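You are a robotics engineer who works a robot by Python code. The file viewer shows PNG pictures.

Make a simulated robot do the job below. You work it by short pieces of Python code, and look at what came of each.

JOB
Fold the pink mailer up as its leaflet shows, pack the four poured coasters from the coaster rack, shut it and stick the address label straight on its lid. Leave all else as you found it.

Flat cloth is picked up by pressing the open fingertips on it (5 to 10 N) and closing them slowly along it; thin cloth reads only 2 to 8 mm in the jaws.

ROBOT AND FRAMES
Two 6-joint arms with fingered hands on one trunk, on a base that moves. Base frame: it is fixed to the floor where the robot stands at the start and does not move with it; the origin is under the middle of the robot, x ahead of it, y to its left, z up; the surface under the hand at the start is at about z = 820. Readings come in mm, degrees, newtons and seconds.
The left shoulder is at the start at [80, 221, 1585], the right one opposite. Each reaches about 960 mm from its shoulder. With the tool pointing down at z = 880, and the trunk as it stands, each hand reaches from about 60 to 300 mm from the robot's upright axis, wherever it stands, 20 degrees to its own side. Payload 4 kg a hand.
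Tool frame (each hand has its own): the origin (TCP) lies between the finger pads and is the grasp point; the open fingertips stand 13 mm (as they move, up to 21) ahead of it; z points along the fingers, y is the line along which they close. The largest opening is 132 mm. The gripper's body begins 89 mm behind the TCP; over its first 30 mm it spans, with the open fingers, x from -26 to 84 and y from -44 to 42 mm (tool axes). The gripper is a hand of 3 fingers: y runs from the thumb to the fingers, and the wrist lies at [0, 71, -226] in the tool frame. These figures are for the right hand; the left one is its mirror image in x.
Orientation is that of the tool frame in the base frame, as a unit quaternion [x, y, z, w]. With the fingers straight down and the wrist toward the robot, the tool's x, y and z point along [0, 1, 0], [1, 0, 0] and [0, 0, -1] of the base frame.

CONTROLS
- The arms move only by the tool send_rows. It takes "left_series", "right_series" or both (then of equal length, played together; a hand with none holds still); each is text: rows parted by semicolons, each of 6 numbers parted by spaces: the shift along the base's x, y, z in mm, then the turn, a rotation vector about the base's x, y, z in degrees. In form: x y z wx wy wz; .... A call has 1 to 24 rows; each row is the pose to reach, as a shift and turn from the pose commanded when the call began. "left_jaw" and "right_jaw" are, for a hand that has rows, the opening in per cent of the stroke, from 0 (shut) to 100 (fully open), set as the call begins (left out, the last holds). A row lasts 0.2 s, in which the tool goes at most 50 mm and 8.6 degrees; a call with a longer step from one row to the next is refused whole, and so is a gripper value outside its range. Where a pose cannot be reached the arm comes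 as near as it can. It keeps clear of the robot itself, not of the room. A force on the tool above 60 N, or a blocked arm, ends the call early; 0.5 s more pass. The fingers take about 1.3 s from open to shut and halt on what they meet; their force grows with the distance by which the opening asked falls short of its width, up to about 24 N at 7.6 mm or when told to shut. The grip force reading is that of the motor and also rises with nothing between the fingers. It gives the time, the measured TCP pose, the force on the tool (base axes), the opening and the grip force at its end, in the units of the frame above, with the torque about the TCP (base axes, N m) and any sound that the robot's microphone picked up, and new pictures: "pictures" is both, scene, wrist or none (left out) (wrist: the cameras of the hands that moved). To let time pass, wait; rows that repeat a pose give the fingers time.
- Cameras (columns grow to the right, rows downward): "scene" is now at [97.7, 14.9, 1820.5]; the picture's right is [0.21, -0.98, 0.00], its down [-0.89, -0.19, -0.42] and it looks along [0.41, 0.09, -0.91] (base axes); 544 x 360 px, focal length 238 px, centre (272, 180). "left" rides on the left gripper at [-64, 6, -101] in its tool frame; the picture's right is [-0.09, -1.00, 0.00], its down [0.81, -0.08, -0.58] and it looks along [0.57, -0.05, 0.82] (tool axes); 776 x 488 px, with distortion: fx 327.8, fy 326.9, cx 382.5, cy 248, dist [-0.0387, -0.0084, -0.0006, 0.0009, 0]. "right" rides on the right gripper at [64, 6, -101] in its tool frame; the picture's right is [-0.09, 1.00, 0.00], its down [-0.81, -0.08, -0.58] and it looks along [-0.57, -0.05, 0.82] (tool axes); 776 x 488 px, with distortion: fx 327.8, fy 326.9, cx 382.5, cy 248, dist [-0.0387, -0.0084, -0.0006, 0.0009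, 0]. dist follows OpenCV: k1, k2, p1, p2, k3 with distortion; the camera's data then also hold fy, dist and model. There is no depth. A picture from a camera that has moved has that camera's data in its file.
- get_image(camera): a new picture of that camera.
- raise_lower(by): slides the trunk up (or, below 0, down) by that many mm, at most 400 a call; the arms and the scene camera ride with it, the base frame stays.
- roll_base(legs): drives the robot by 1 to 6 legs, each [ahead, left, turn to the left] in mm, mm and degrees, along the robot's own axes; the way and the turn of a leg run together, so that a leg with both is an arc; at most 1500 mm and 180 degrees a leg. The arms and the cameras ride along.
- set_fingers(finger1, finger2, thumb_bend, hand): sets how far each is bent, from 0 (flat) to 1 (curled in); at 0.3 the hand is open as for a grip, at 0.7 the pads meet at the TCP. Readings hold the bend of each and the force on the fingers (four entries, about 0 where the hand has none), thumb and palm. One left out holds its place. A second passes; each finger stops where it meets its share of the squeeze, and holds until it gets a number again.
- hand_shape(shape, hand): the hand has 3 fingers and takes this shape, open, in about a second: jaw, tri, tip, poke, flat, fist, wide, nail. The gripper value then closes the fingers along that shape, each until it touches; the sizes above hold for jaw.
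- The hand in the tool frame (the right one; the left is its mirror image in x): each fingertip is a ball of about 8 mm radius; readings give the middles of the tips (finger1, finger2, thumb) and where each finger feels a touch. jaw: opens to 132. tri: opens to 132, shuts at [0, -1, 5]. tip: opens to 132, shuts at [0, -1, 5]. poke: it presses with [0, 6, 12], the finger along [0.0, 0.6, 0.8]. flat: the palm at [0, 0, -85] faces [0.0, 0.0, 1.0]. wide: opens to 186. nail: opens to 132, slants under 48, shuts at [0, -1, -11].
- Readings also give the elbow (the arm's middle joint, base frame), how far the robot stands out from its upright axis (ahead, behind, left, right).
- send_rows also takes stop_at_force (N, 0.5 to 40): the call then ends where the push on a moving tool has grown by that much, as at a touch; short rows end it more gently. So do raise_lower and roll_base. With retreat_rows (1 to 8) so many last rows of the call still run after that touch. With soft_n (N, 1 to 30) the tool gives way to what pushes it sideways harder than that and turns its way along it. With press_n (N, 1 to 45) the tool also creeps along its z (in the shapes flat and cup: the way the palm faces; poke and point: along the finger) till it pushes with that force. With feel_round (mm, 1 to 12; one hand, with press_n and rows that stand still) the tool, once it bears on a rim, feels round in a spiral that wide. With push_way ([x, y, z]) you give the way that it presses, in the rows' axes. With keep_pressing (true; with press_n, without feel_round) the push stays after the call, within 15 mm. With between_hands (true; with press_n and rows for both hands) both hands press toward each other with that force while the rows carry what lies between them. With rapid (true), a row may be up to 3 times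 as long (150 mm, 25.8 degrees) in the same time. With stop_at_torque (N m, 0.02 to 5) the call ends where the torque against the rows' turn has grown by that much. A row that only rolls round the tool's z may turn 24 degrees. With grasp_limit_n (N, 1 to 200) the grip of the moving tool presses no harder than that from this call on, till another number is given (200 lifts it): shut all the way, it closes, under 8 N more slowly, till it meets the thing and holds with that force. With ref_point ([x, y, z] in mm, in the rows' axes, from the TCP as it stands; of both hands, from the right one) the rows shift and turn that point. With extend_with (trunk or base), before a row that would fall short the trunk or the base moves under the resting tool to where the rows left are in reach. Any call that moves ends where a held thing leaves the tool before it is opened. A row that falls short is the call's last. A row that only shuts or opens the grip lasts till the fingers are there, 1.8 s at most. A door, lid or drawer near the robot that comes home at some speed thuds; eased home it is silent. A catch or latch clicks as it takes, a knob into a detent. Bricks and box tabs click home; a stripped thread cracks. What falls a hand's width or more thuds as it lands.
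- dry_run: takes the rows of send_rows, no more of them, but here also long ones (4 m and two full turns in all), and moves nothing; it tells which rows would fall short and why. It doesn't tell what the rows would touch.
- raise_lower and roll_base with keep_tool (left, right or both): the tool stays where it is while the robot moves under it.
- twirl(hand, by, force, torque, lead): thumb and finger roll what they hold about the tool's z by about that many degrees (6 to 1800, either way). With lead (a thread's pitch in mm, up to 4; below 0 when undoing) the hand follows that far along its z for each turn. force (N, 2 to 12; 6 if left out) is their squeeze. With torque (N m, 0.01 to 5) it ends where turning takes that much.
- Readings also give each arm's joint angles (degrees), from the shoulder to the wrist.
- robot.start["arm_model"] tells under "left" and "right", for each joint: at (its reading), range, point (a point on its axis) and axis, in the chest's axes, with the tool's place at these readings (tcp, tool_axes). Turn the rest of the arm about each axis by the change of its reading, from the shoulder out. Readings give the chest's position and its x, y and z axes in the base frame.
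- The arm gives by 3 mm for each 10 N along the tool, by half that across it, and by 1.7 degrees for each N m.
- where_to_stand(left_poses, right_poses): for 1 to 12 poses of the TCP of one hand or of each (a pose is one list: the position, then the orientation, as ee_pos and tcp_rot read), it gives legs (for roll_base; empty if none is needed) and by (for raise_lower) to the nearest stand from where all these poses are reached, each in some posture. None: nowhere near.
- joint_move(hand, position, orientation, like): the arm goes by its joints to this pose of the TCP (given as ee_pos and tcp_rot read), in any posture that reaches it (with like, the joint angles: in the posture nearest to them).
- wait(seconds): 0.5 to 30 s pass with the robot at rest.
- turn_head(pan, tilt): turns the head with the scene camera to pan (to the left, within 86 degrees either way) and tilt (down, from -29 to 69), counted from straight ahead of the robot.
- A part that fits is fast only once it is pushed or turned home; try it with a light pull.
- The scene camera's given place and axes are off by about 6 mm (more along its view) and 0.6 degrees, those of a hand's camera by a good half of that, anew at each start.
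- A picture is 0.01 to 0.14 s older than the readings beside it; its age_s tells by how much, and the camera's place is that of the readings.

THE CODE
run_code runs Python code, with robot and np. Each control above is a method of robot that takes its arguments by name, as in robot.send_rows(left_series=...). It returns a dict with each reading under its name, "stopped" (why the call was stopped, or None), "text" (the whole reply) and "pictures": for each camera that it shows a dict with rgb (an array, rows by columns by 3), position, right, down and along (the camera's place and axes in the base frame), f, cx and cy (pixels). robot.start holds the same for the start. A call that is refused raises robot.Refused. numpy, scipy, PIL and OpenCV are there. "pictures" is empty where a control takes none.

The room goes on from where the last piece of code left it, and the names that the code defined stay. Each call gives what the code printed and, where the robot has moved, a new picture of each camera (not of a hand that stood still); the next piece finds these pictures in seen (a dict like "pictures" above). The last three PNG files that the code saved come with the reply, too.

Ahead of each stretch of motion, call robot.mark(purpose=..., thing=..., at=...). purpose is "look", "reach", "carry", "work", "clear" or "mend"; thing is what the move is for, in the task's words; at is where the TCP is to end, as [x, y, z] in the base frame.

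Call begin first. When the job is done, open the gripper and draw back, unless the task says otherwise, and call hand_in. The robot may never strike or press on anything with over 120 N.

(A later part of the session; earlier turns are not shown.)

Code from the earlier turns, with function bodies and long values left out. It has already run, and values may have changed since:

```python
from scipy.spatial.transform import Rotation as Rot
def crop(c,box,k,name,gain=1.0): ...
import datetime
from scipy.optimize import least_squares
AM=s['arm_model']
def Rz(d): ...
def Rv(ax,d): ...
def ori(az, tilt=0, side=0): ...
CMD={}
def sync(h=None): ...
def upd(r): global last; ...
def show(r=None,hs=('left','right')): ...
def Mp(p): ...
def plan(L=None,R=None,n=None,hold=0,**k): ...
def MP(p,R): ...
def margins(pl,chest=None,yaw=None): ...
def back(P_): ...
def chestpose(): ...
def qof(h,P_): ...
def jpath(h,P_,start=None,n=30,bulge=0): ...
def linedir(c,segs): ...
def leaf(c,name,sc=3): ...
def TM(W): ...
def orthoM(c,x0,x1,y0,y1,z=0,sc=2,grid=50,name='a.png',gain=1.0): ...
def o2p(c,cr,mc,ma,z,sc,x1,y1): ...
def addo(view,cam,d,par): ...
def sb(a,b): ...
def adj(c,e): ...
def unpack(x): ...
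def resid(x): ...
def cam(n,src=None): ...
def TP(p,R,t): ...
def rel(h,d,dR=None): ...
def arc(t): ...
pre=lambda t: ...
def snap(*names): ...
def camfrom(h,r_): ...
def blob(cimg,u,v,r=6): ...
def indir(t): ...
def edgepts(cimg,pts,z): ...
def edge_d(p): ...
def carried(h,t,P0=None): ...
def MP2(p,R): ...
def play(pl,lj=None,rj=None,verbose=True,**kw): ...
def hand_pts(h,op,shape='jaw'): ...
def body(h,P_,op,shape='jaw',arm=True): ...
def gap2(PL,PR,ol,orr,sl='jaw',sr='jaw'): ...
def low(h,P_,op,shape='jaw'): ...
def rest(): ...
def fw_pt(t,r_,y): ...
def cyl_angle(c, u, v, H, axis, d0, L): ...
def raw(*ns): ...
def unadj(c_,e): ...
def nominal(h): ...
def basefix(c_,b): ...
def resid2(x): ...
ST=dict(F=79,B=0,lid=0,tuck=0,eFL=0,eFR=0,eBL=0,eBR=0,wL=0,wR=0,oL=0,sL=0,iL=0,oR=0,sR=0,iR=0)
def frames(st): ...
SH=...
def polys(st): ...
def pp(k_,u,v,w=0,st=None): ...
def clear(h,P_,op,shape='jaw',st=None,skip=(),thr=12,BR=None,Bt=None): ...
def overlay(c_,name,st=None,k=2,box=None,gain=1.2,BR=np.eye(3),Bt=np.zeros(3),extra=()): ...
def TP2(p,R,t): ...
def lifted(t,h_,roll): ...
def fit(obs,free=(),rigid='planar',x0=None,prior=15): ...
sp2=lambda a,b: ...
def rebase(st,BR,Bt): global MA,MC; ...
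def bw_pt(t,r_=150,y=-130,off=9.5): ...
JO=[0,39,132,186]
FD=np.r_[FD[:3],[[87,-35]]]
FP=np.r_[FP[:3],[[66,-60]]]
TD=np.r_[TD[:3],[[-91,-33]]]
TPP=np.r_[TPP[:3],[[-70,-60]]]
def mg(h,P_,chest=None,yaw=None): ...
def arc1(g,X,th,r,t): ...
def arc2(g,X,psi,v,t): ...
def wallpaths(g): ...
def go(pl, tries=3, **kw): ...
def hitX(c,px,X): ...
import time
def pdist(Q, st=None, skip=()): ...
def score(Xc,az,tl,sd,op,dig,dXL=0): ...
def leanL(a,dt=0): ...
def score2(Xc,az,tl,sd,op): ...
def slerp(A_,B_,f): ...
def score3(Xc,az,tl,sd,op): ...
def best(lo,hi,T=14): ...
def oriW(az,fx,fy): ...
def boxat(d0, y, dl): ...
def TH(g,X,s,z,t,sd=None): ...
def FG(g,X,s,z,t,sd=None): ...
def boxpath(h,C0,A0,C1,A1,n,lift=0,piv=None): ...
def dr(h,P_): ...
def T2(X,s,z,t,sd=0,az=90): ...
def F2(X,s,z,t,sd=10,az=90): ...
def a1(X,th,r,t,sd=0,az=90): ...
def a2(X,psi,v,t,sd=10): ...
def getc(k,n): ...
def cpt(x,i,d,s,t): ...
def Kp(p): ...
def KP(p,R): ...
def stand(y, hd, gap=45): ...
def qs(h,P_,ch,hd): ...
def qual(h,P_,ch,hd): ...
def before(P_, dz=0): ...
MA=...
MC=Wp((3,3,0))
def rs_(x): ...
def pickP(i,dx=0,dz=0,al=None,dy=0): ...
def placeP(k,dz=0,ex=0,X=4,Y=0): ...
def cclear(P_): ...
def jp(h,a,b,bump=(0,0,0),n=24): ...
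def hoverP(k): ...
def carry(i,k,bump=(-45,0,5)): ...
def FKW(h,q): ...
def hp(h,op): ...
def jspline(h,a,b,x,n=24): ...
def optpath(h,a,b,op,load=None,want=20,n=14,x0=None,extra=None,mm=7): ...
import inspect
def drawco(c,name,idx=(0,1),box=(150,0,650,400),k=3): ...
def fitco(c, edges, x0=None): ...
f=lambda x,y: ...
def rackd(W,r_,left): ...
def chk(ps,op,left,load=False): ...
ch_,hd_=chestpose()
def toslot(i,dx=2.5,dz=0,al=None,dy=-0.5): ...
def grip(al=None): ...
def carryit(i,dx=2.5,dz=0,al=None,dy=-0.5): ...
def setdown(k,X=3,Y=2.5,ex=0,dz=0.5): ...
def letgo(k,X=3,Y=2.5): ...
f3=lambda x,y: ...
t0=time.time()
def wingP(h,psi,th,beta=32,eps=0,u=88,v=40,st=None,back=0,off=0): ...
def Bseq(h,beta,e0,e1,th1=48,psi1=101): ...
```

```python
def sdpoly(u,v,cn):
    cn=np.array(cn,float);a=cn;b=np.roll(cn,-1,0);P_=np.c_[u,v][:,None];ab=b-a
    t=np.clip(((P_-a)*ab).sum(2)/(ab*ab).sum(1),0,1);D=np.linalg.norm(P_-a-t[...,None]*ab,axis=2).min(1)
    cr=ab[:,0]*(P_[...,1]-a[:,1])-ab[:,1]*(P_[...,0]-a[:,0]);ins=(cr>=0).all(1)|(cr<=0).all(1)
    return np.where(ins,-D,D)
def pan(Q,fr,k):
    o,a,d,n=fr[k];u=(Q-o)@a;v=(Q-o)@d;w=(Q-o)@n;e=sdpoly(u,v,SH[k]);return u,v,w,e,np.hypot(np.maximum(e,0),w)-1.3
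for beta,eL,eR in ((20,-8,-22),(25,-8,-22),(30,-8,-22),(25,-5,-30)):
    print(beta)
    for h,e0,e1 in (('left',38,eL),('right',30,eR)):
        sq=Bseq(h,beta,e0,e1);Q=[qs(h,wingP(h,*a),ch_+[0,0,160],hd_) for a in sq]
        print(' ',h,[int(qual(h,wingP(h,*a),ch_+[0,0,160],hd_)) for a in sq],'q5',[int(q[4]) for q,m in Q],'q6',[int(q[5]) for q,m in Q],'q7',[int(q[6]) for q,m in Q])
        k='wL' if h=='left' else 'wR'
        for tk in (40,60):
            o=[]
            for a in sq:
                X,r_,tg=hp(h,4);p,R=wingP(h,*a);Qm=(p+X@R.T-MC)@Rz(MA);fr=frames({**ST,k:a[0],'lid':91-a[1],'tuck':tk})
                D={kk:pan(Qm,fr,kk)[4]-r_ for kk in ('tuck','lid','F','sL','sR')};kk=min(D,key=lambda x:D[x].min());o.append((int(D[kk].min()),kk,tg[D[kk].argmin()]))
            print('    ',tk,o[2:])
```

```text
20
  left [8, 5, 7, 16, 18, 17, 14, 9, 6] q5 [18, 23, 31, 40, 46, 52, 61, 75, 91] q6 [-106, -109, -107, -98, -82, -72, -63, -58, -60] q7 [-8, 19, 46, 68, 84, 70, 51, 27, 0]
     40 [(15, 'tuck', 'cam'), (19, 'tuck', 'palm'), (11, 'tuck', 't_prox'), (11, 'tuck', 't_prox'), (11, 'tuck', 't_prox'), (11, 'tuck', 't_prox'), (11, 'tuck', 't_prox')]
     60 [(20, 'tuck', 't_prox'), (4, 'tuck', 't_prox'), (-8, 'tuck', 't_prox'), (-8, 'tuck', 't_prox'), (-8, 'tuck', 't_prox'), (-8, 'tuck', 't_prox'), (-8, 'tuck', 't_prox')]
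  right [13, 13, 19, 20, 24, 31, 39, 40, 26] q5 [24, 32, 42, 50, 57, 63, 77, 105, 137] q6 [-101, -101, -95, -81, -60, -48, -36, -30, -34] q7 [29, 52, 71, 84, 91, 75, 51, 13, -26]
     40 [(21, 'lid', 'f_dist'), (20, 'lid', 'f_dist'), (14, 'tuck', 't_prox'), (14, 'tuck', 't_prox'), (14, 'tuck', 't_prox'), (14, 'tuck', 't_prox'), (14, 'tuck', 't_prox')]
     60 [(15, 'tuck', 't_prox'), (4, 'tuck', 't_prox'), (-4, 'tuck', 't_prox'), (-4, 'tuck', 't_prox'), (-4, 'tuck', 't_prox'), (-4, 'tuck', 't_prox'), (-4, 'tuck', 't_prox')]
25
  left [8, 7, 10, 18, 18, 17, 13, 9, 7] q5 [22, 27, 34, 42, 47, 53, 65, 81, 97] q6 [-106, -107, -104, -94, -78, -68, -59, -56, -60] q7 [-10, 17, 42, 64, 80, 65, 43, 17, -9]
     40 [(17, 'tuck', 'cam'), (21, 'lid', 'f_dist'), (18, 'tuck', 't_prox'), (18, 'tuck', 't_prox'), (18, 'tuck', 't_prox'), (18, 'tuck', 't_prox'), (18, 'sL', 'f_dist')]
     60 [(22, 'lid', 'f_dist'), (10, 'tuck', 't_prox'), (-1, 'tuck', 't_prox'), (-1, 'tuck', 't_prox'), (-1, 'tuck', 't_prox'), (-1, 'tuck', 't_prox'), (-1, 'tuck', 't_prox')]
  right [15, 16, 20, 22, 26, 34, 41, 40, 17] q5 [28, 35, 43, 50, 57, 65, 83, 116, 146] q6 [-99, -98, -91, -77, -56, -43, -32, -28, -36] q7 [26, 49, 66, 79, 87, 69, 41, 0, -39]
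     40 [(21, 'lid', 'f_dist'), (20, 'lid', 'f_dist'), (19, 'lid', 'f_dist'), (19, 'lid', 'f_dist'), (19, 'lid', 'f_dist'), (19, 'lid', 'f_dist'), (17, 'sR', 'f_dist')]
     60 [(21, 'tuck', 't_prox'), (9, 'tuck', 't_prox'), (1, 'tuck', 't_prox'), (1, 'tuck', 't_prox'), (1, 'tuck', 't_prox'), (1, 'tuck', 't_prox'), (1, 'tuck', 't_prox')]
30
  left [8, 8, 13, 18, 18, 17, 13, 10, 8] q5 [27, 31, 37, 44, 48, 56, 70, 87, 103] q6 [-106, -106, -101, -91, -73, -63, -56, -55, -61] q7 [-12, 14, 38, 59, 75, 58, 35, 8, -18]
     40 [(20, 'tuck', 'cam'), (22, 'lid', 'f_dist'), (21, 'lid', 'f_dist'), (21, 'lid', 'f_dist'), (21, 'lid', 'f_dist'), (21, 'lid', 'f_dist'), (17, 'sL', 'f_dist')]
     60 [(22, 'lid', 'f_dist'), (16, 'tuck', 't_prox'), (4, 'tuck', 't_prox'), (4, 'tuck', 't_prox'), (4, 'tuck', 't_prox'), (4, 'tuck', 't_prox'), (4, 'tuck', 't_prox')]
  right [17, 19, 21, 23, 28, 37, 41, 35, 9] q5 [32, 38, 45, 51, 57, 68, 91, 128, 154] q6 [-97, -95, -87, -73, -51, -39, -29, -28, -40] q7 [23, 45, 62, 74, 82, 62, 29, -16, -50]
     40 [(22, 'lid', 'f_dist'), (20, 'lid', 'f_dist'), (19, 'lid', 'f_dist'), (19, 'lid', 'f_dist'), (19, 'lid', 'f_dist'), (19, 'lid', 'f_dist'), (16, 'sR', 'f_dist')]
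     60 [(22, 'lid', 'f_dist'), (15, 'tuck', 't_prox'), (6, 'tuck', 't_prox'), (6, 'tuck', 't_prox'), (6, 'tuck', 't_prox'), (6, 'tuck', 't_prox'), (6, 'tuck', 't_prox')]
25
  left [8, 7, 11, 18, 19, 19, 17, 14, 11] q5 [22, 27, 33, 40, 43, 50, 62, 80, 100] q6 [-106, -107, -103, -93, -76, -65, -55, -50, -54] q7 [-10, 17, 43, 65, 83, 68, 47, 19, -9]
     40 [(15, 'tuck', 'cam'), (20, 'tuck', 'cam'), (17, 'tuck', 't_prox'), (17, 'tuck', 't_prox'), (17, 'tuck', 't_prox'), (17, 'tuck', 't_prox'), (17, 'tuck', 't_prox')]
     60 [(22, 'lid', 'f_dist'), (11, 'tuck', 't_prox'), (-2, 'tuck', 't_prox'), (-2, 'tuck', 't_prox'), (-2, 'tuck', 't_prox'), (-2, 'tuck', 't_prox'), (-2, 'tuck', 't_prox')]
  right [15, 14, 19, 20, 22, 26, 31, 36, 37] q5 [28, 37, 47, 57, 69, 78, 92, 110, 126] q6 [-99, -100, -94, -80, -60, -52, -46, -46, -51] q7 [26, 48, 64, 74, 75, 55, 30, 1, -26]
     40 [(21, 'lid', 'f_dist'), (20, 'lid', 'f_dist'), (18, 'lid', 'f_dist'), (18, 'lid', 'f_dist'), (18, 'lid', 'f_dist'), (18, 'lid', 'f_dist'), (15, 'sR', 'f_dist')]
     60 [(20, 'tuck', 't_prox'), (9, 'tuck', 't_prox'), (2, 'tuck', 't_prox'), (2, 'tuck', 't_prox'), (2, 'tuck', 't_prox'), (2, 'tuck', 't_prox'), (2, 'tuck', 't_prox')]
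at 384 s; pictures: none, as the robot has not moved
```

```python
chU=ch_+[0,0,160]
ZT=27.0
def holdP(dz=0,lean=33,op=50):
    X,r_,tg=hp('left',op);f1=X[0];th=X[28]
    def f(x):
        R=ori(-90,x[0],lean);return [(R@f1)[2]-(R@th)[2]]
    t=least_squares(f,[0.]).x[0];R=ori(-90,t,lean)
    return TP([-8,4,ZT+8+dz],R,(f1+th)/2)
X,r_,tg=hp('left',50);print([(i,t) for i,t in enumerate(tg) if t.endswith('dist')][:13:4],X[[0,14,28]])
HOLD=holdP();print(Mp(HOLD[0]),clear('left',HOLD,50,'wide',thr=25),qual('left',HOLD,chU,hd_),qual('left',CMD['left'],chU,hd_),qs('left',HOLD,chU,hd_))
XL,rL_,_=hp('left',50);OBS=(HOLD[0]+XL@HOLD[1].T-MC)@Rz(MA)
def solveA(op,phis,th=96,x0=None,h='right',verbose=True,bt=47):
    X,r_,tg=hp(h,op);tg=np.array(tg);out=[];tips=[0,14,28]
    want=np.full(len(X),7.);want[[1,15,29]]=2.5;want[[2,16,30]]=4.5;want[tips]=0
    Rb=ori(0,0,0);x=x0
    for ph in phis:
        fr=frames({**ST,'lid':91-th,'tuck':ph,'wR':10});xp=x.copy()
        def rs(x):
            R=Rot.from_rotvec(np.radians(x[3:])).as_matrix()@RA0;Q=x[:3]+X@R.T;o=[]
            ut,vt,wt,et,Dt=pan(Q,fr,'tuck');ul,vl,wl,el,Dl=pan(Q,fr,'lid');Dw=pan(Q,fr,'wR')[4]
            i=[0,14][int(wt[14]>wt[0])]
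            o+=[(wt[i]+9.3)*3,max(0,et[i]+9)*2,(vt[i]-bt)*.12,max(0,ut[i]+55)*.3]
            g=wl[28]-9.3
            o+=[g*3 if (ph<=90 or g<0) else g*.3,max(0,el[28]+9)*2,max(0,92-vl[28])*.3,(vl[28]-112)*.05]
            o+=list(np.maximum(0,want-(Dt-r_))*1.)+list(np.maximum(0,want-(Dl-r_))*1.)+list(np.maximum(0,7-(Dw-r_))*1.)
            o.append(max(0,25-(np.linalg.norm(Q[:,None]-OBS[None],axis=2)-r_[:,None]-rL_[None]).min())*.5)
            o.append(max(0,12-qual(h,MP(x[:3],R),chU,hd_))*1.)
            s=.03 if not out else .12
            return np.r_[o,(x[:3]-xp[:3])*s*.7,(x[3:]-xp[3:])*s]
        so=least_squares(rs,x,max_nfev=60);x=so.x
        R=Rot.from_rotvec(np.radians(x[3:])).as_matrix()@RA0;out.append((x[:3].copy(),R))
        if verbose:
            Q=x[:3]+X@R.T;ut,vt,wt,et,Dt=pan(Q,fr,'tuck');ul,vl,wl,el,Dl=pan(Q,fr,'lid');Dw=pan(Q,fr,'wR')[4]
            D=np.min([Dt,Dl,Dw],axis=0)-r_;D[tips]=99;D[[1,15,29]]+=3
            print(ph,'c%.1f'%so.cost,x[:3],'z',(R[:,2]*100).round(),'y',(R[:,1]*100).round(),'f1',np.array([ut[0],vt[0],wt[0]]),'f2',np.array([ut[14],vt[14],wt[14]]),'th',np.array([ul[28],vl[28],wl[28]]),'clr',round(D.min(),1),tg[D.argmin()],int(qual(h,MP(x[:3],R),chU,hd_)))
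    return out
def Rzy(z,y):
    z=np.array(z,float);z/=np.linalg.norm(z);y=np.array(y,float);y-=z*(y@z);y/=np.linalg.norm(y);return np.c_[np.cross(y,z),y,z]
RA0=Rzy([.45,.88,-.1],[.4,0,.9])
for op in (44,):
    SA=solveA(op,[0,12,24,36,48,60,72,84,96,108],x0=np.array([82,-72,212,0,0,0.]))
```

```text
[(0, 'f_dist'), (14, 'f_dist'), (28, 't_dist')] [[-12.  33.   5.]
 [ 12.  33.   5.]
 [ -0. -34.   4.]]
[-5.4  4.1 42.1] {'floor': (25, 'f_dist'), 'F': (15, 'f_mid'), 'sL': (23, 't_mid'), 'iL': (23, 't_mid')} 34.60389917235334 19.0 (array([-40. ,  -7.4,   0. ,  78.8, -47.7, -71.3, -31.9]), np.float64(43.73422000311449))
0 c3.8 [ 89.  -85.8 217.8] z [18. 98. -2.] y [57. -9. 82.] f1 [-81.7  50.1  -9.7] f2 [-85.5  38.4 -30.3] th [-79.  122.    9.4] clr 3.2 f_dist 19
12 c5.5 [ 83.7 -87.1 212.9] z [24. 97.  4.] y [ 43. -14.  89.] f1 [-84.2  44.2  -9.7] f2 [-88.8  31.2 -29.4] th [-78.8 115.1   9.5] clr 3.0 f_dist 19
24 c7.5 [ 80.  -87.2 202.3] z [27. 96.  5.] y [ 36. -15.  92.] f1 [-84.2  33.1  -9.8] f2 [-89.6  17.7 -27.3] th [-78.7 103.5   9.6] clr 2.6 f_dist 19
36 c7.2 [ 77.4 -87.8 196.2] z [31. 95.  5.] y [ 30. -15.  94.] f1 [-84.1  27.2  -9.7] f2 [-90.8   9.5 -24.5] th [-79.4  96.7   9.6] clr 2.9 f_dist 18
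48 c6.7 [ 74.8 -88.3 192.9] z [36. 93.  6.] y [ 24. -15.  96.] f1 [-84.1  24.9  -9.6] f2 [-92.    5.6 -21.4] th [-80.   92.8   9.5] clr 3.3 f_dist 17
60 c6.1 [ 71.5 -88.8 191.2] z [41. 91.  8.] y [ 14. -15.  98.] f1 [-84.   25.9  -9.6] f2 [-93.5   5.8 -18.6] th [-80.5  90.7   9.5] clr 3.4 f_dist 16
72 c5.8 [ 67.5 -89.4 189.2] z [48. 87. 12.] y [  3. -15.  99.] f1 [-84.   28.5  -9.6] f2 [-95.4   8.4 -16. ] th [-81.1  88.6   9.5] clr 3.5 f_dist 16
84 c5.1 [ 61.4 -81.8 188.7] z [58. 82.  6.] y [-15.   4.  99.] f1 [-69.6  35.1  -9.4] f2 [-83.5  17.  -16.9] th [-79.8  87.8   9.4] clr 4.5 t_dist 21
96 c3.6 [ 53.6 -76.8 186.8] z [61. 79.  6.] y [-35.  21.  91.] f1 [-59.8  44.9  -9.3] f2 [-73.6  27.9 -19.1] th [-80.   88.1  10.9] clr 5.2 t_dist 29
108 c4.2 [ 48.6 -75.5 182.7] z [68. 74.  2.] y [-46.  41.  79.] f1 [-53.2  50.3  -9.4] f2 [-66.2  33.8 -21. ] th [-85.2  87.6  12.2] clr 6.7 t_dist 40
at 384 s; pictures: none, as the robot has not moved
```

```python
src=inspect.getsource(solveA).replace("(vt[i]-bt)*.12","(vt[i]-bt)*.5").replace("max(0,92-vl[28])*.3","max(0,80-vl[28])*.3")
exec(src)
for op in (50,64):
    print(op)
    RA0=Rzy([.6,.8,-.1],[.3,0,.9])
    SA=solveA(op,[0,12,24,36,48,60,72,84,96,108],x0=np.array([82,-72,212,0,0,0.]))
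```

```text
50
0 c110.7 [ 82.1 -87.4 221.2] z [ 89.  31. -33.] y [ 41. -27.  87.] f1 [-83.8  53.8  -9.9] f2 [-105.7   45.5  -15.1] th [-77.1 119.9   9.6] clr -3.7 f_dist 39
12 c32.2 [ 83.1 -88.3 213.3] z [33. 94. -3.] y [ 39. -10.  91.] f1 [-83.3  47.1  -9.9] f2 [-90.7  35.3 -29.4] th [-81.  111.7   9.4] clr 1.6 f_dist 18
24 c10.4 [ 78.2 -87.4 212. ] z [32. 95.  4.] y [ 26. -13.  96.] f1 [-83.5  46.2  -9.9] f2 [-90.5  32.7 -28.5] th [-79.  109.3   9.7] clr 1.9 f_dist 18
36 c12.5 [ 73.1 -88.2 209.7] z [38. 92.  8.] y [ 13. -14.  98.] f1 [-83.9  45.4  -9.9] f2 [-92.6  30.8 -26.9] th [-79.7 106.2   9.7] clr 1.7 f_dist 16
48 c13.9 [ 68.2 -89.1 206. ] z [44. 89. 13.] y [  1. -14.  99.] f1 [-84.2  44.6 -10. ] f2 [-94.7  29.  -24.8] th [-80.7 102.4   9.8] clr 1.5 f_dist 16
60 c14.4 [ 63.7 -89.8 201.1] z [50. 85. 18.] y [-10. -15.  98.] f1 [-84.3  44.3  -9.9] f2 [-96.5  27.7 -22.4] th [-81.4  97.9   9.8] clr 1.5 f_dist 16
72 c13.3 [ 59.5 -90.8 195.2] z [56. 79. 23.] y [-20. -14.  97.] f1 [-84.3  44.3  -9.9] f2 [-98.6  27.5 -19.5] th [-82.8  92.7   9.8] clr 1.6 f_dist 18
84 c10.2 [ 56.1 -91.1 187.7] z [61. 73. 29.] y [-28. -14.  95.] f1 [-84.2  44.2  -9.8] f2 [-100.1   27.5  -16.2] th [-83.4  86.    9.7] clr 2.0 f_dist 21
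96 c3.4 [ 51.8 -91.8 179.6] z [58. 78. 25.] y [-31.  -8.  95.] f1 [-82.9  47.   -9.5] f2 [-97.9  28.9 -14.2] th [-86.1  77.5  12.3] clr 4.2 f_dist 20
108 c6.8 [ 50.9 -76.  174.6] z [69. 71. 13.] y [-39.  21.  89.] f1 [-57.3  47.5  -9.4] f2 [-73.4  31.  -16.4] th [-80.4  74.2   9.4] clr 4.7 t_dist 35
64
0 c135.2 [ 81.7 -92.3 214.4] z [ 88.  36. -31.] y [ 37. -10.  93.] f1 [-83.5  53.5  -9.2] f2 [-105.8   49.   -16.9] th [-86.6 104.8   9.5] clr -5.0 f_dist 38
12 c37.6 [ 82.6 -87.5 206.9] z [31. 95. -0.] y [ 35. -11.  93.] f1 [-83.6  47.4 -10.1] f2 [-90.4  36.5 -30.3] th [-79.2  98.3   9.6] clr 0.8 f_dist 19
24 c18.2 [ 77.5 -87.1 205.7] z [31. 95.  4.] y [ 24. -12.  96.] f1 [-83.8  46.5 -10.1] f2 [-90.8  33.6 -29.1] th [-78.3  95.9   9.8] clr 1.0 f_dist 18
36 c19.2 [ 72.4 -87.9 203.4] z [36. 93.  7.] y [ 13. -12.  98.] f1 [-84.   46.  -10.1] f2 [-92.3  31.5 -27.3] th [-79.1  92.9   9.8] clr 0.9 f_dist 17
48 c19.3 [ 67.5 -88.7 199.7] z [41. 91. 10.] y [  2. -12.  99.] f1 [-84.2  45.4 -10.1] f2 [-93.9  29.5 -25.2] th [-80.   88.9   9.8] clr 0.9 f_dist 16
60 c18.2 [ 63.1 -89.5 194.6] z [45. 88. 14.] y [ -7. -12.  99.] f1 [-84.3  44.9 -10. ] f2 [-95.4  27.8 -22.7] th [-81.1  84.    9.8] clr 1.1 f_dist 16
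72 c15.7 [ 59.  -90.  188.4] z [50. 85. 18.] y [-15. -11.  98.] f1 [-84.1  45.1 -10. ] f2 [-96.5  27.1 -19.9] th [-81.9  78.3   9.7] clr 1.4 f_dist 17
84 c15.0 [ 55.1 -89.9 181.3] z [54. 81. 22.] y [-23. -11.  97.] f1 [-83.4  46.4  -9.9] f2 [-97.2  28.1 -16.9] th [-82.2  72.    9.6] clr 1.8 f_dist 18
96 c19.3 [ 51.  -90.5 172.8] z [52. 83. 19.] y [-26.  -6.  96.] f1 [-82.   49.   -9.7] f2 [-95.4  29.6 -14.2] th [-84.7  63.2  11.5] clr 3.5 f_dist 18
108 c23.6 [ 48.9 -75.4 171.6] z [ 69.  71. -13.] y [-28.  43.  86.] f1 [-48.1  48.3  -9.5] f2 [-61.5  30.2 -17.7] th [-90.   64.9  12.4] clr 7.2 f_dist 40
at 384 s; pictures: none, as the robot has not moved
```

```python
src=src.replace("max(0,ut[i]+55)*.3","(ut[i]+82)*.4").replace("max(0,80-vl[28])*.3","max(0,72-vl[28])*.3");exec(src)
RA0=Rzy([.3,.95,0],[.5,-.1,.85])
PHI=[0,12,24,36,48,60,72,84,96,108]
SA=solveA(50,PHI,x0=np.array([86,-86,214,0,0,0.]))
H1_=holdP(dz=14,lean=28)
robot.mark(purpose='clear',thing='orange coaster',at=H1_[0].tolist())
r=play({'left':[CMD['left']]*3},lj=60,verbose=False)
pl=plan(L=[placeP(3,6,3,X=0,Y=2.5),H1_],n=4)
print([mg('left',p) for p in pl['left']],[clear('left',p,112,'wide') for p in pl['left']])
r=play(pl,pictures='wrist')
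crop(cam('left',r['pictures']),(0,0,776,488),2,'a.png',1.3)
```

```text
0 c6.9 [ 88.3 -83.9 212. ] z [23. 97.  6.] y [ 53. -18.  83.] f1 [-83.   47.3  -9.8] f2 [-86.7  36.1 -30.7] th [-73.9 113.7   9.4] clr 2.3 f_dist 19
12 c8.6 [ 83.4 -85.9 212.8] z [25. 97.  4.] y [ 40. -14.  91.] f1 [-83.2  46.9  -9.8] f2 [-88.2  34.6 -29.8] th [-77.2 111.8   9.6] clr 2.3 f_dist 19
24 c10.7 [ 78.2 -87.1 212.2] z [31. 95.  5.] y [ 26. -14.  96.] f1 [-83.4  46.4  -9.9] f2 [-90.2  33.  -28.6] th [-78.6 109.5   9.7] clr 1.9 f_dist 18
36 c12.7 [ 73.  -88.  210.1] z [38. 92.  8.] y [ 13. -14.  98.] f1 [-83.6  45.8  -9.9] f2 [-92.4  31.3 -26.9] th [-79.6 106.6   9.7] clr 1.6 f_dist 16
48 c14.3 [ 68.1 -89.  206.3] z [44. 89. 12.] y [  0. -14.  99.] f1 [-83.9  45.1 -10. ] f2 [-94.5  29.5 -24.9] th [-80.7 102.7   9.8] clr 1.4 f_dist 16
60 c14.8 [ 63.7 -90.  201.2] z [50. 85. 17.] y [-10. -14.  98.] f1 [-84.3  44.3 -10. ] f2 [-96.6  27.8 -22.4] th [-81.7  97.9   9.8] clr 1.5 f_dist 16
72 c13.7 [ 59.6 -90.5 195.2] z [55. 80. 23.] y [-20. -14.  97.] f1 [-84.2  44.2  -9.9] f2 [-98.2  27.3 -19.6] th [-82.6  92.6   9.8] clr 1.7 f_dist 18
84 c10.6 [ 56.2 -91.  187.7] z [61. 74. 29.] y [-28. -14.  95.] f1 [-84.1  44.2  -9.8] f2 [-99.8  27.3 -16.3] th [-83.3  86.    9.7] clr 2.1 f_dist 21
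96 c3.1 [ 51.9 -91.5 179.5] z [57. 79. 23.] y [-30.  -6.  95.] f1 [-82.3  46.7  -9.4] f2 [-97.   28.3 -14.2] th [-86.3  77.2  12.4] clr 4.2 f_dist 20
108 c3.9 [ 51.2 -89.6 169.5] z [59. 75. 30.] y [-33. -11.  94.] f1 [-81.5  47.1  -9.4] f2 [-97.2  29.  -10.1] th [-82.9  68.1  11. ] clr 4.9 f_dist 21
[7, 11, 15, 18] [{}, {}, {}, {}]
t 387.2 stopped: None
  left W [529.4 329.7 878.8] M [-2.8  5.9 56.5] err [2.3 1.6 0.7] 0.3deg F [-0.  -0.5  0.1] open 111.1 grip 0.0 [0.0, 0.0, 0.0, 0.0, 0.0, 0.0]
     tipsM [array([-14.4, -57.8,  53. ]), array([  7.2, -57.3,  64.5]), array([ 2.3, 70.3, 45.9])] q [-39.  -9.   0. 112. -43. -97. -58.]
   ["left joints allow a turn about the tool's z of: [100.0, -40.0]"]
at 387 s; pictures: scene, left, a.png
```

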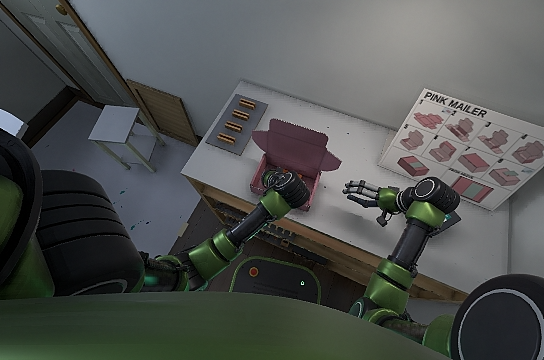

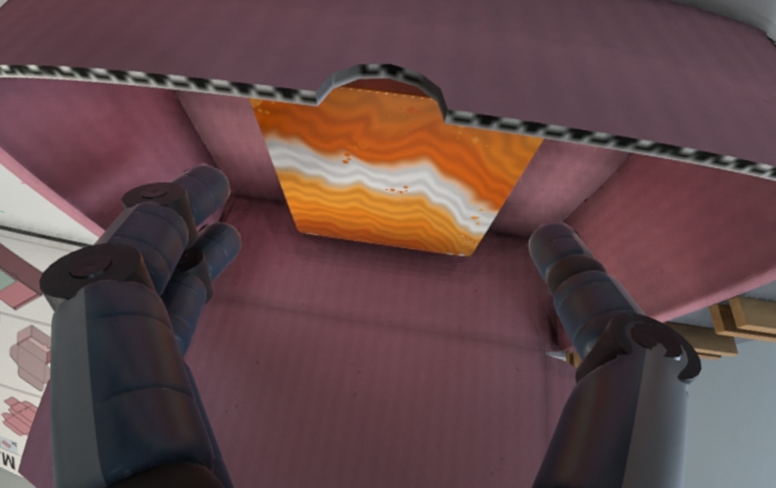

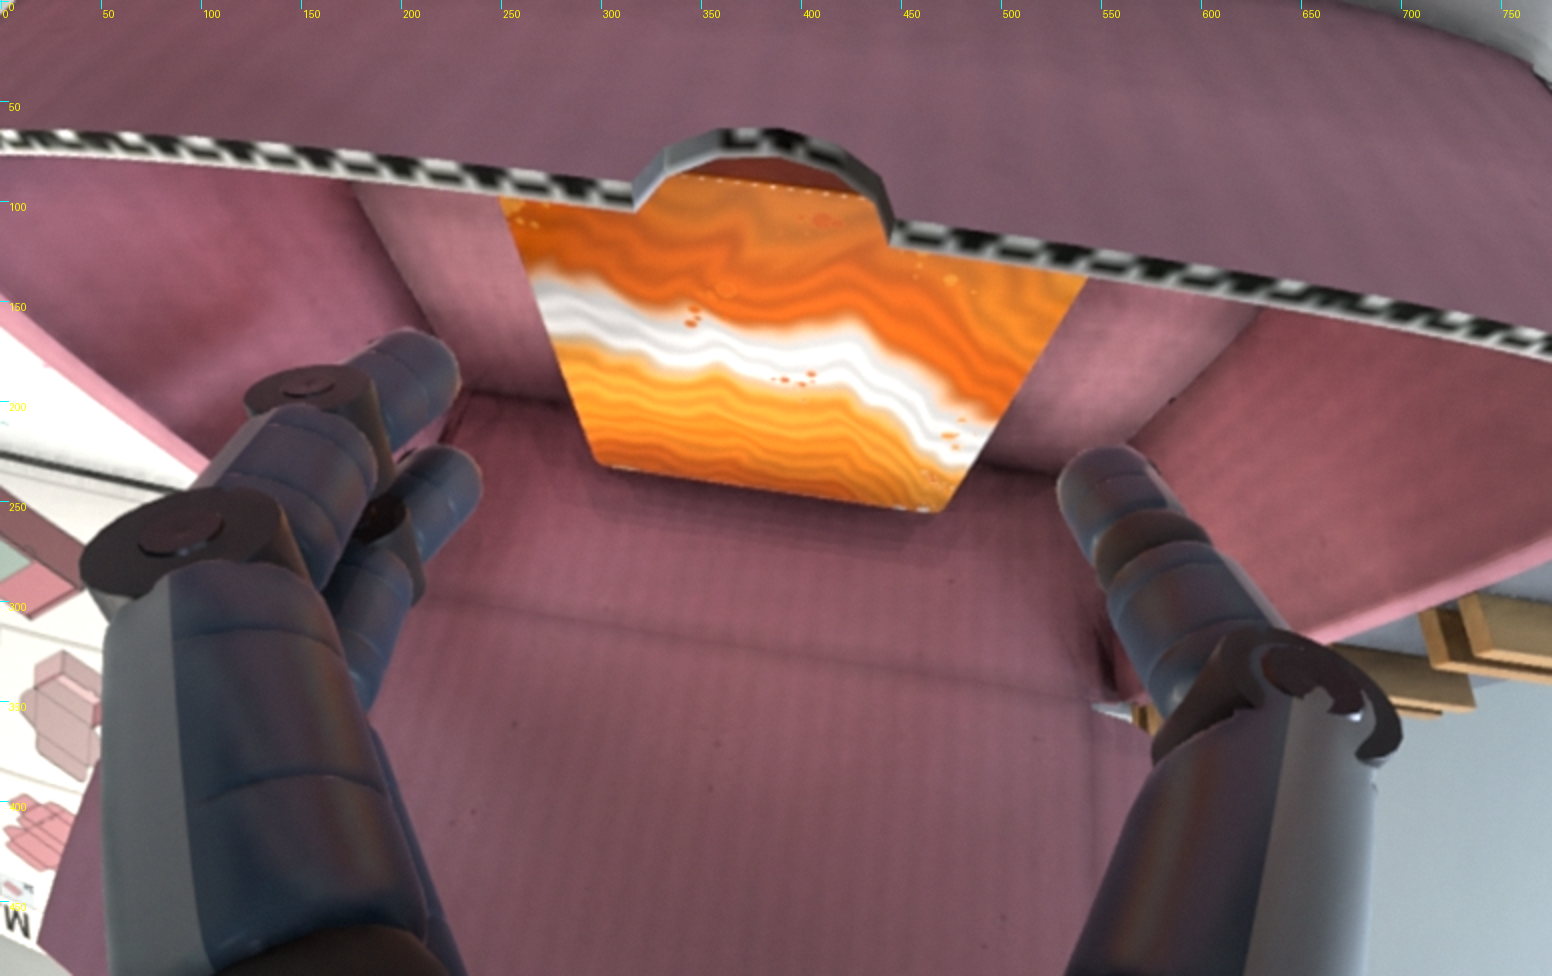

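```python
pr=CMD['right'][0]+[0,0,160]
robot.mark(purpose='reach',thing='mailer tuck flap',at=pr.tolist())
r=upd(robot.raise_lower(by=160,keep_tool='left'));sync();show(r)
ch_,hd_=chestpose();print(ch_)
S=snap('scene','right')
overlay(S['scene'],'s.png',k=6,box=(220,100,400,260));overlay(S['right'],'r.png',k=2)
```

```text
t 390.2 stopped: None
  left W [529.2 329.4 877. ] M [-2.9  5.5 54.7] err [0. 0. 0.] 0.0deg F [ 0.6 -0.5  1.1] open 111.1 grip 0.0 [0.0, 0.0, 0.0, 0.0, 0.0, 0.0]
     tipsM [array([-14.6, -58.1,  51.2]), array([  7. , -57.6,  62.7]), array([ 2.1, 69.9, 44.1])] q [-39.  -6.   0.  82. -44. -77. -39.]
  right W [ 505.7  113.9 1091.1] M [   3.3 -211.1  268.8] err [0. 0. 0.] 0.0deg F [-0.3  1.5  0.3] open 32.6 grip 0.0 [0.1, 0.1, 0.1, 0.0, 0.0, 0.0]
     tipsM [array([  -7.2, -193.4,  288.3]), array([  16.6, -195.3,  288.2]), array([   2.2, -220.3,  244.7])] q [  20.   -9.    0.  115.   23. -107.  -89.]
[  88.3  281.4 1580.4]
at 390 s; pictures: scene, right, s.png, r.png
```

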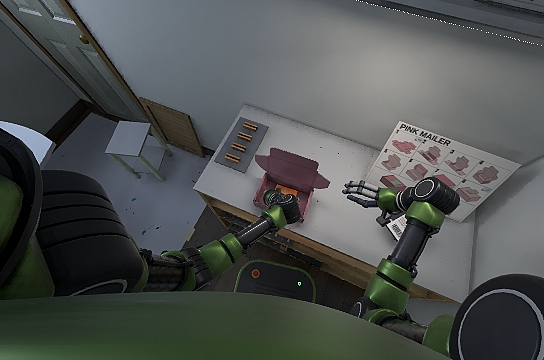

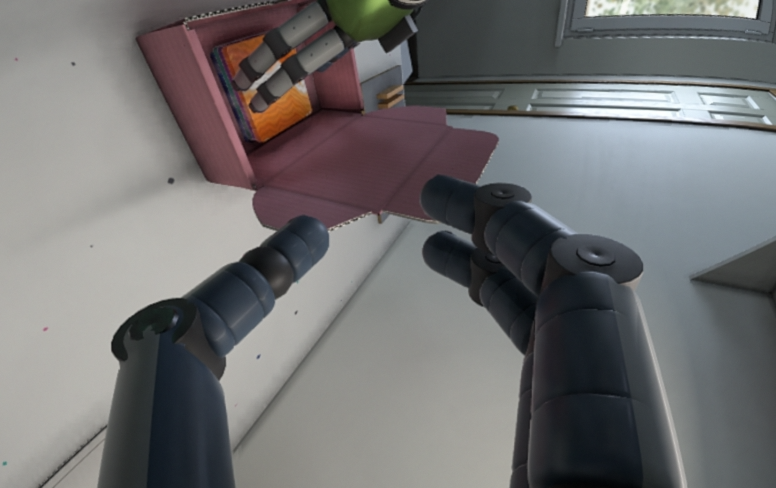

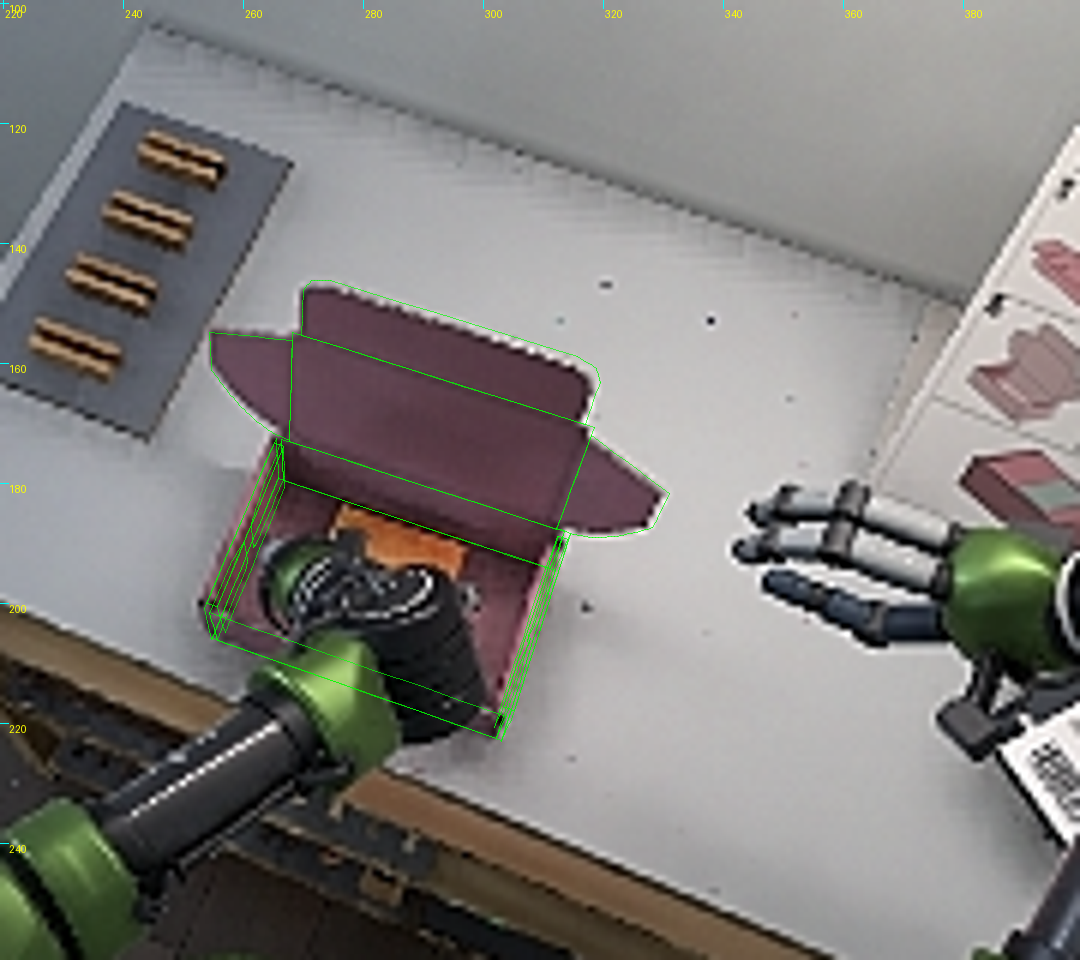

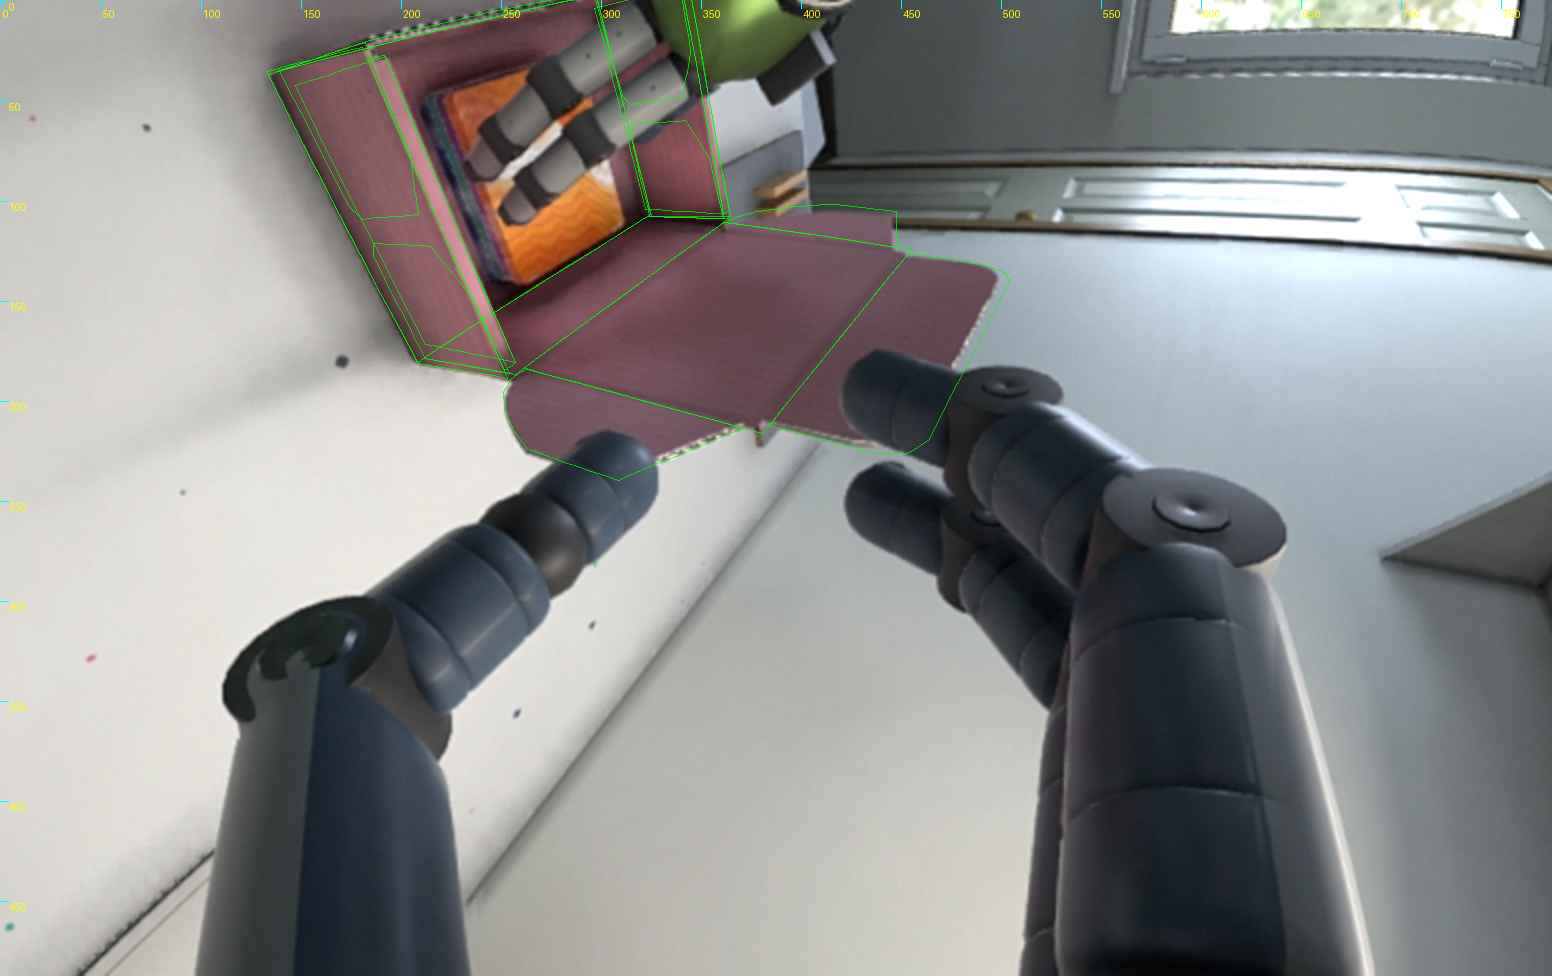

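```python
def rotabout(P_,c,Rr): return (np.array(c)+Rr@(P_[0]-np.array(c)),Rr@P_[1])
def cl2(h,Pm,op,st,ks=('tuck','lid','wR','wL','F','sL','sR','B')):
    X,r_,tg=hp(h,op);Q=Pm[0]+X@Pm[1].T;fr=frames({**ST,**st});o={}
    for k in ks:
        D=pan(Q,fr,k)[4]-r_
        if D.min()<25:o[k]=(round(float(D.min()),1),tg[D.argmin()])
    return o
toM=lambda P_:(Mp(P_[0]),Rz(-MA)@P_[1])
X,r_,tg=hp('right',50);mid_=SA[0][0]+SA[0][1]@(X[0]+X[28])/2
A0=rotabout(SA[0],mid_,Rv([0,1,0],11));A0=(A0[0]+[0,0,-2],A0[1])
for d in (0,10,20,30,42): print(d,cl2('right',(A0[0]+[-d*.05,-d,0],A0[1]),50,{}))
A1=(A0[0]+[-2,-40,0],A0[1])
pl=plan(L=[holdP(dz=4)],R=[MP(A1[0]+[-14,-34,14],slerp(toM(CMD['right'])[1],A1[1],.75)) if len(inspect.signature(slerp).parameters)==3 else None,MP(*A1)],n=10,hold=1)
print([cl2('right',toM(p),50,{}) for p in pl['right']]);margins(pl)
```

```text
0 {'tuck': (5.6, 'f_dist'), 'lid': (6.6, 't_dist'), 'wR': (14.8, 't_prox')}
10 {'tuck': (5.1, 'f_dist'), 'lid': (7.1, 't_dist'), 'wR': (12.1, 't_dist')}
20 {'tuck': (7.8, 'f_dist'), 'lid': (7.6, 't_dist'), 'wR': (8.4, 't_dist')}
30 {'tuck': (14.8, 'f_dist'), 'lid': (8.8, 't_dist'), 'wR': (7.0, 't_dist')}
42 {'tuck': (24.6, 't_dist'), 'lid': (15.4, 't_dist'), 'wR': (5.4, 't_dist')}
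[{}, {}, {}, {}, {}, {}, {'wR': (18.4, 't_dist')}, {'wR': (11.2, 't_dist')}, {'lid': (23.6, 't_dist'), 'wR': (7.2, 't_dist')}, {'tuck': (23.2, 't_dist'), 'lid': (14.0, 't_dist'), 'wR': (5.7, 't_dist')}, {'tuck': (23.2, 't_dist'), 'lid': (14.0, 't_dist'), 'wR': (5.7, 't_dist')}]
left [38, 39, 39, 40, 40, 41, 42, 42, 42, 43, 43]
right [7, 7, 7, 7, 7, 8, 9, 11, 12, 13, 13]
at 390 s; pictures: none, as the robot has not moved
```

```python
A1=(A0[0]+[-7,-40,0],A0[1])
pl=plan(L=[holdP(dz=4)],R=[MP(A1[0]+[-14,-34,14],slerp(toM(CMD['right'])[1],A1[1],.75)),MP(*A1)],n=10,hold=1)
robot.mark(purpose='reach',thing='mailer tuck flap',at=MP(*A1)[0].tolist())
r=play(pl,lj=27,rj=27,grasp_limit_n=200)
robot.mark(purpose='work',thing='pink mailer',at=holdP()[0].tolist())
r=play({'left':[CMD['left']]*5},press_n=15,push_way=[0,0,-1],keep_pressing=True)
S=snap('scene','right','left')
overlay(S['right'],'r.png',k=2);overlay(S['left'],'l.png',k=2)
```

```text
t 393.5 stopped: None
  left W [526.7 328.  868.4] M [-5.2  3.8 46.1] err [ 0.2 -0.3  0. ] 0.5deg F [-0.2 -0.   1.1] open 50.9 grip 0.2 [0.0, 0.1, 0.1, 0.1, 1.1, 0.1]
     tipsM [array([-15.2, -29.9,  38.6]), array([  5.9, -29.2,  50.2]), array([-0.3, 36.8, 39.4])] q [-41.  -8.   0.  80. -48. -73. -32.]
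  right W [ 595.5  190.2 1030.8] M [  81.8 -123.3  208.5] err [ 1.3  0.4 -0.7] 0.3deg F [ 0.2  0.4 -0.3] open 50.1 grip 0.0 [0.1, 0.0, 0.1, 0.0, 0.0, 0.1]
     tipsM [array([  97. , -122.3,  240. ]), array([ 114.3, -125.7,  223.5]), array([  59.8, -113.4,  184.5])] q [  14.    7.    0.   66.   57. -102.  -64.]
   ["left joints allow a turn about the tool's z of: [90.0, -230.0]", "right joints allow a turn about the tool's z of: [30.0, -110.0]"]
t 394.8 stopped: None
  left W [526.4 329.2 868. ] M [-5.7  5.  45.7] err [-0.1  0.9  4.3] 1.3deg F [-1.6  1.5 14.4] open 49.7 grip 0.1 [2.5, 0.0, 0.0, 0.0, 13.0, 0.0]
     tipsM [array([-15.5, -28.7,  37.8]), array([  5.4, -28.1,  49.4]), array([-0.7, 38.1, 39.4])] q [-42.  -8.   0.  80. -48. -73. -31.]
   ["left joints allow a turn about the tool's z of: [90.0, -230.0]"]
at 395 s; pictures: scene, right, left, r.png, l.png
```

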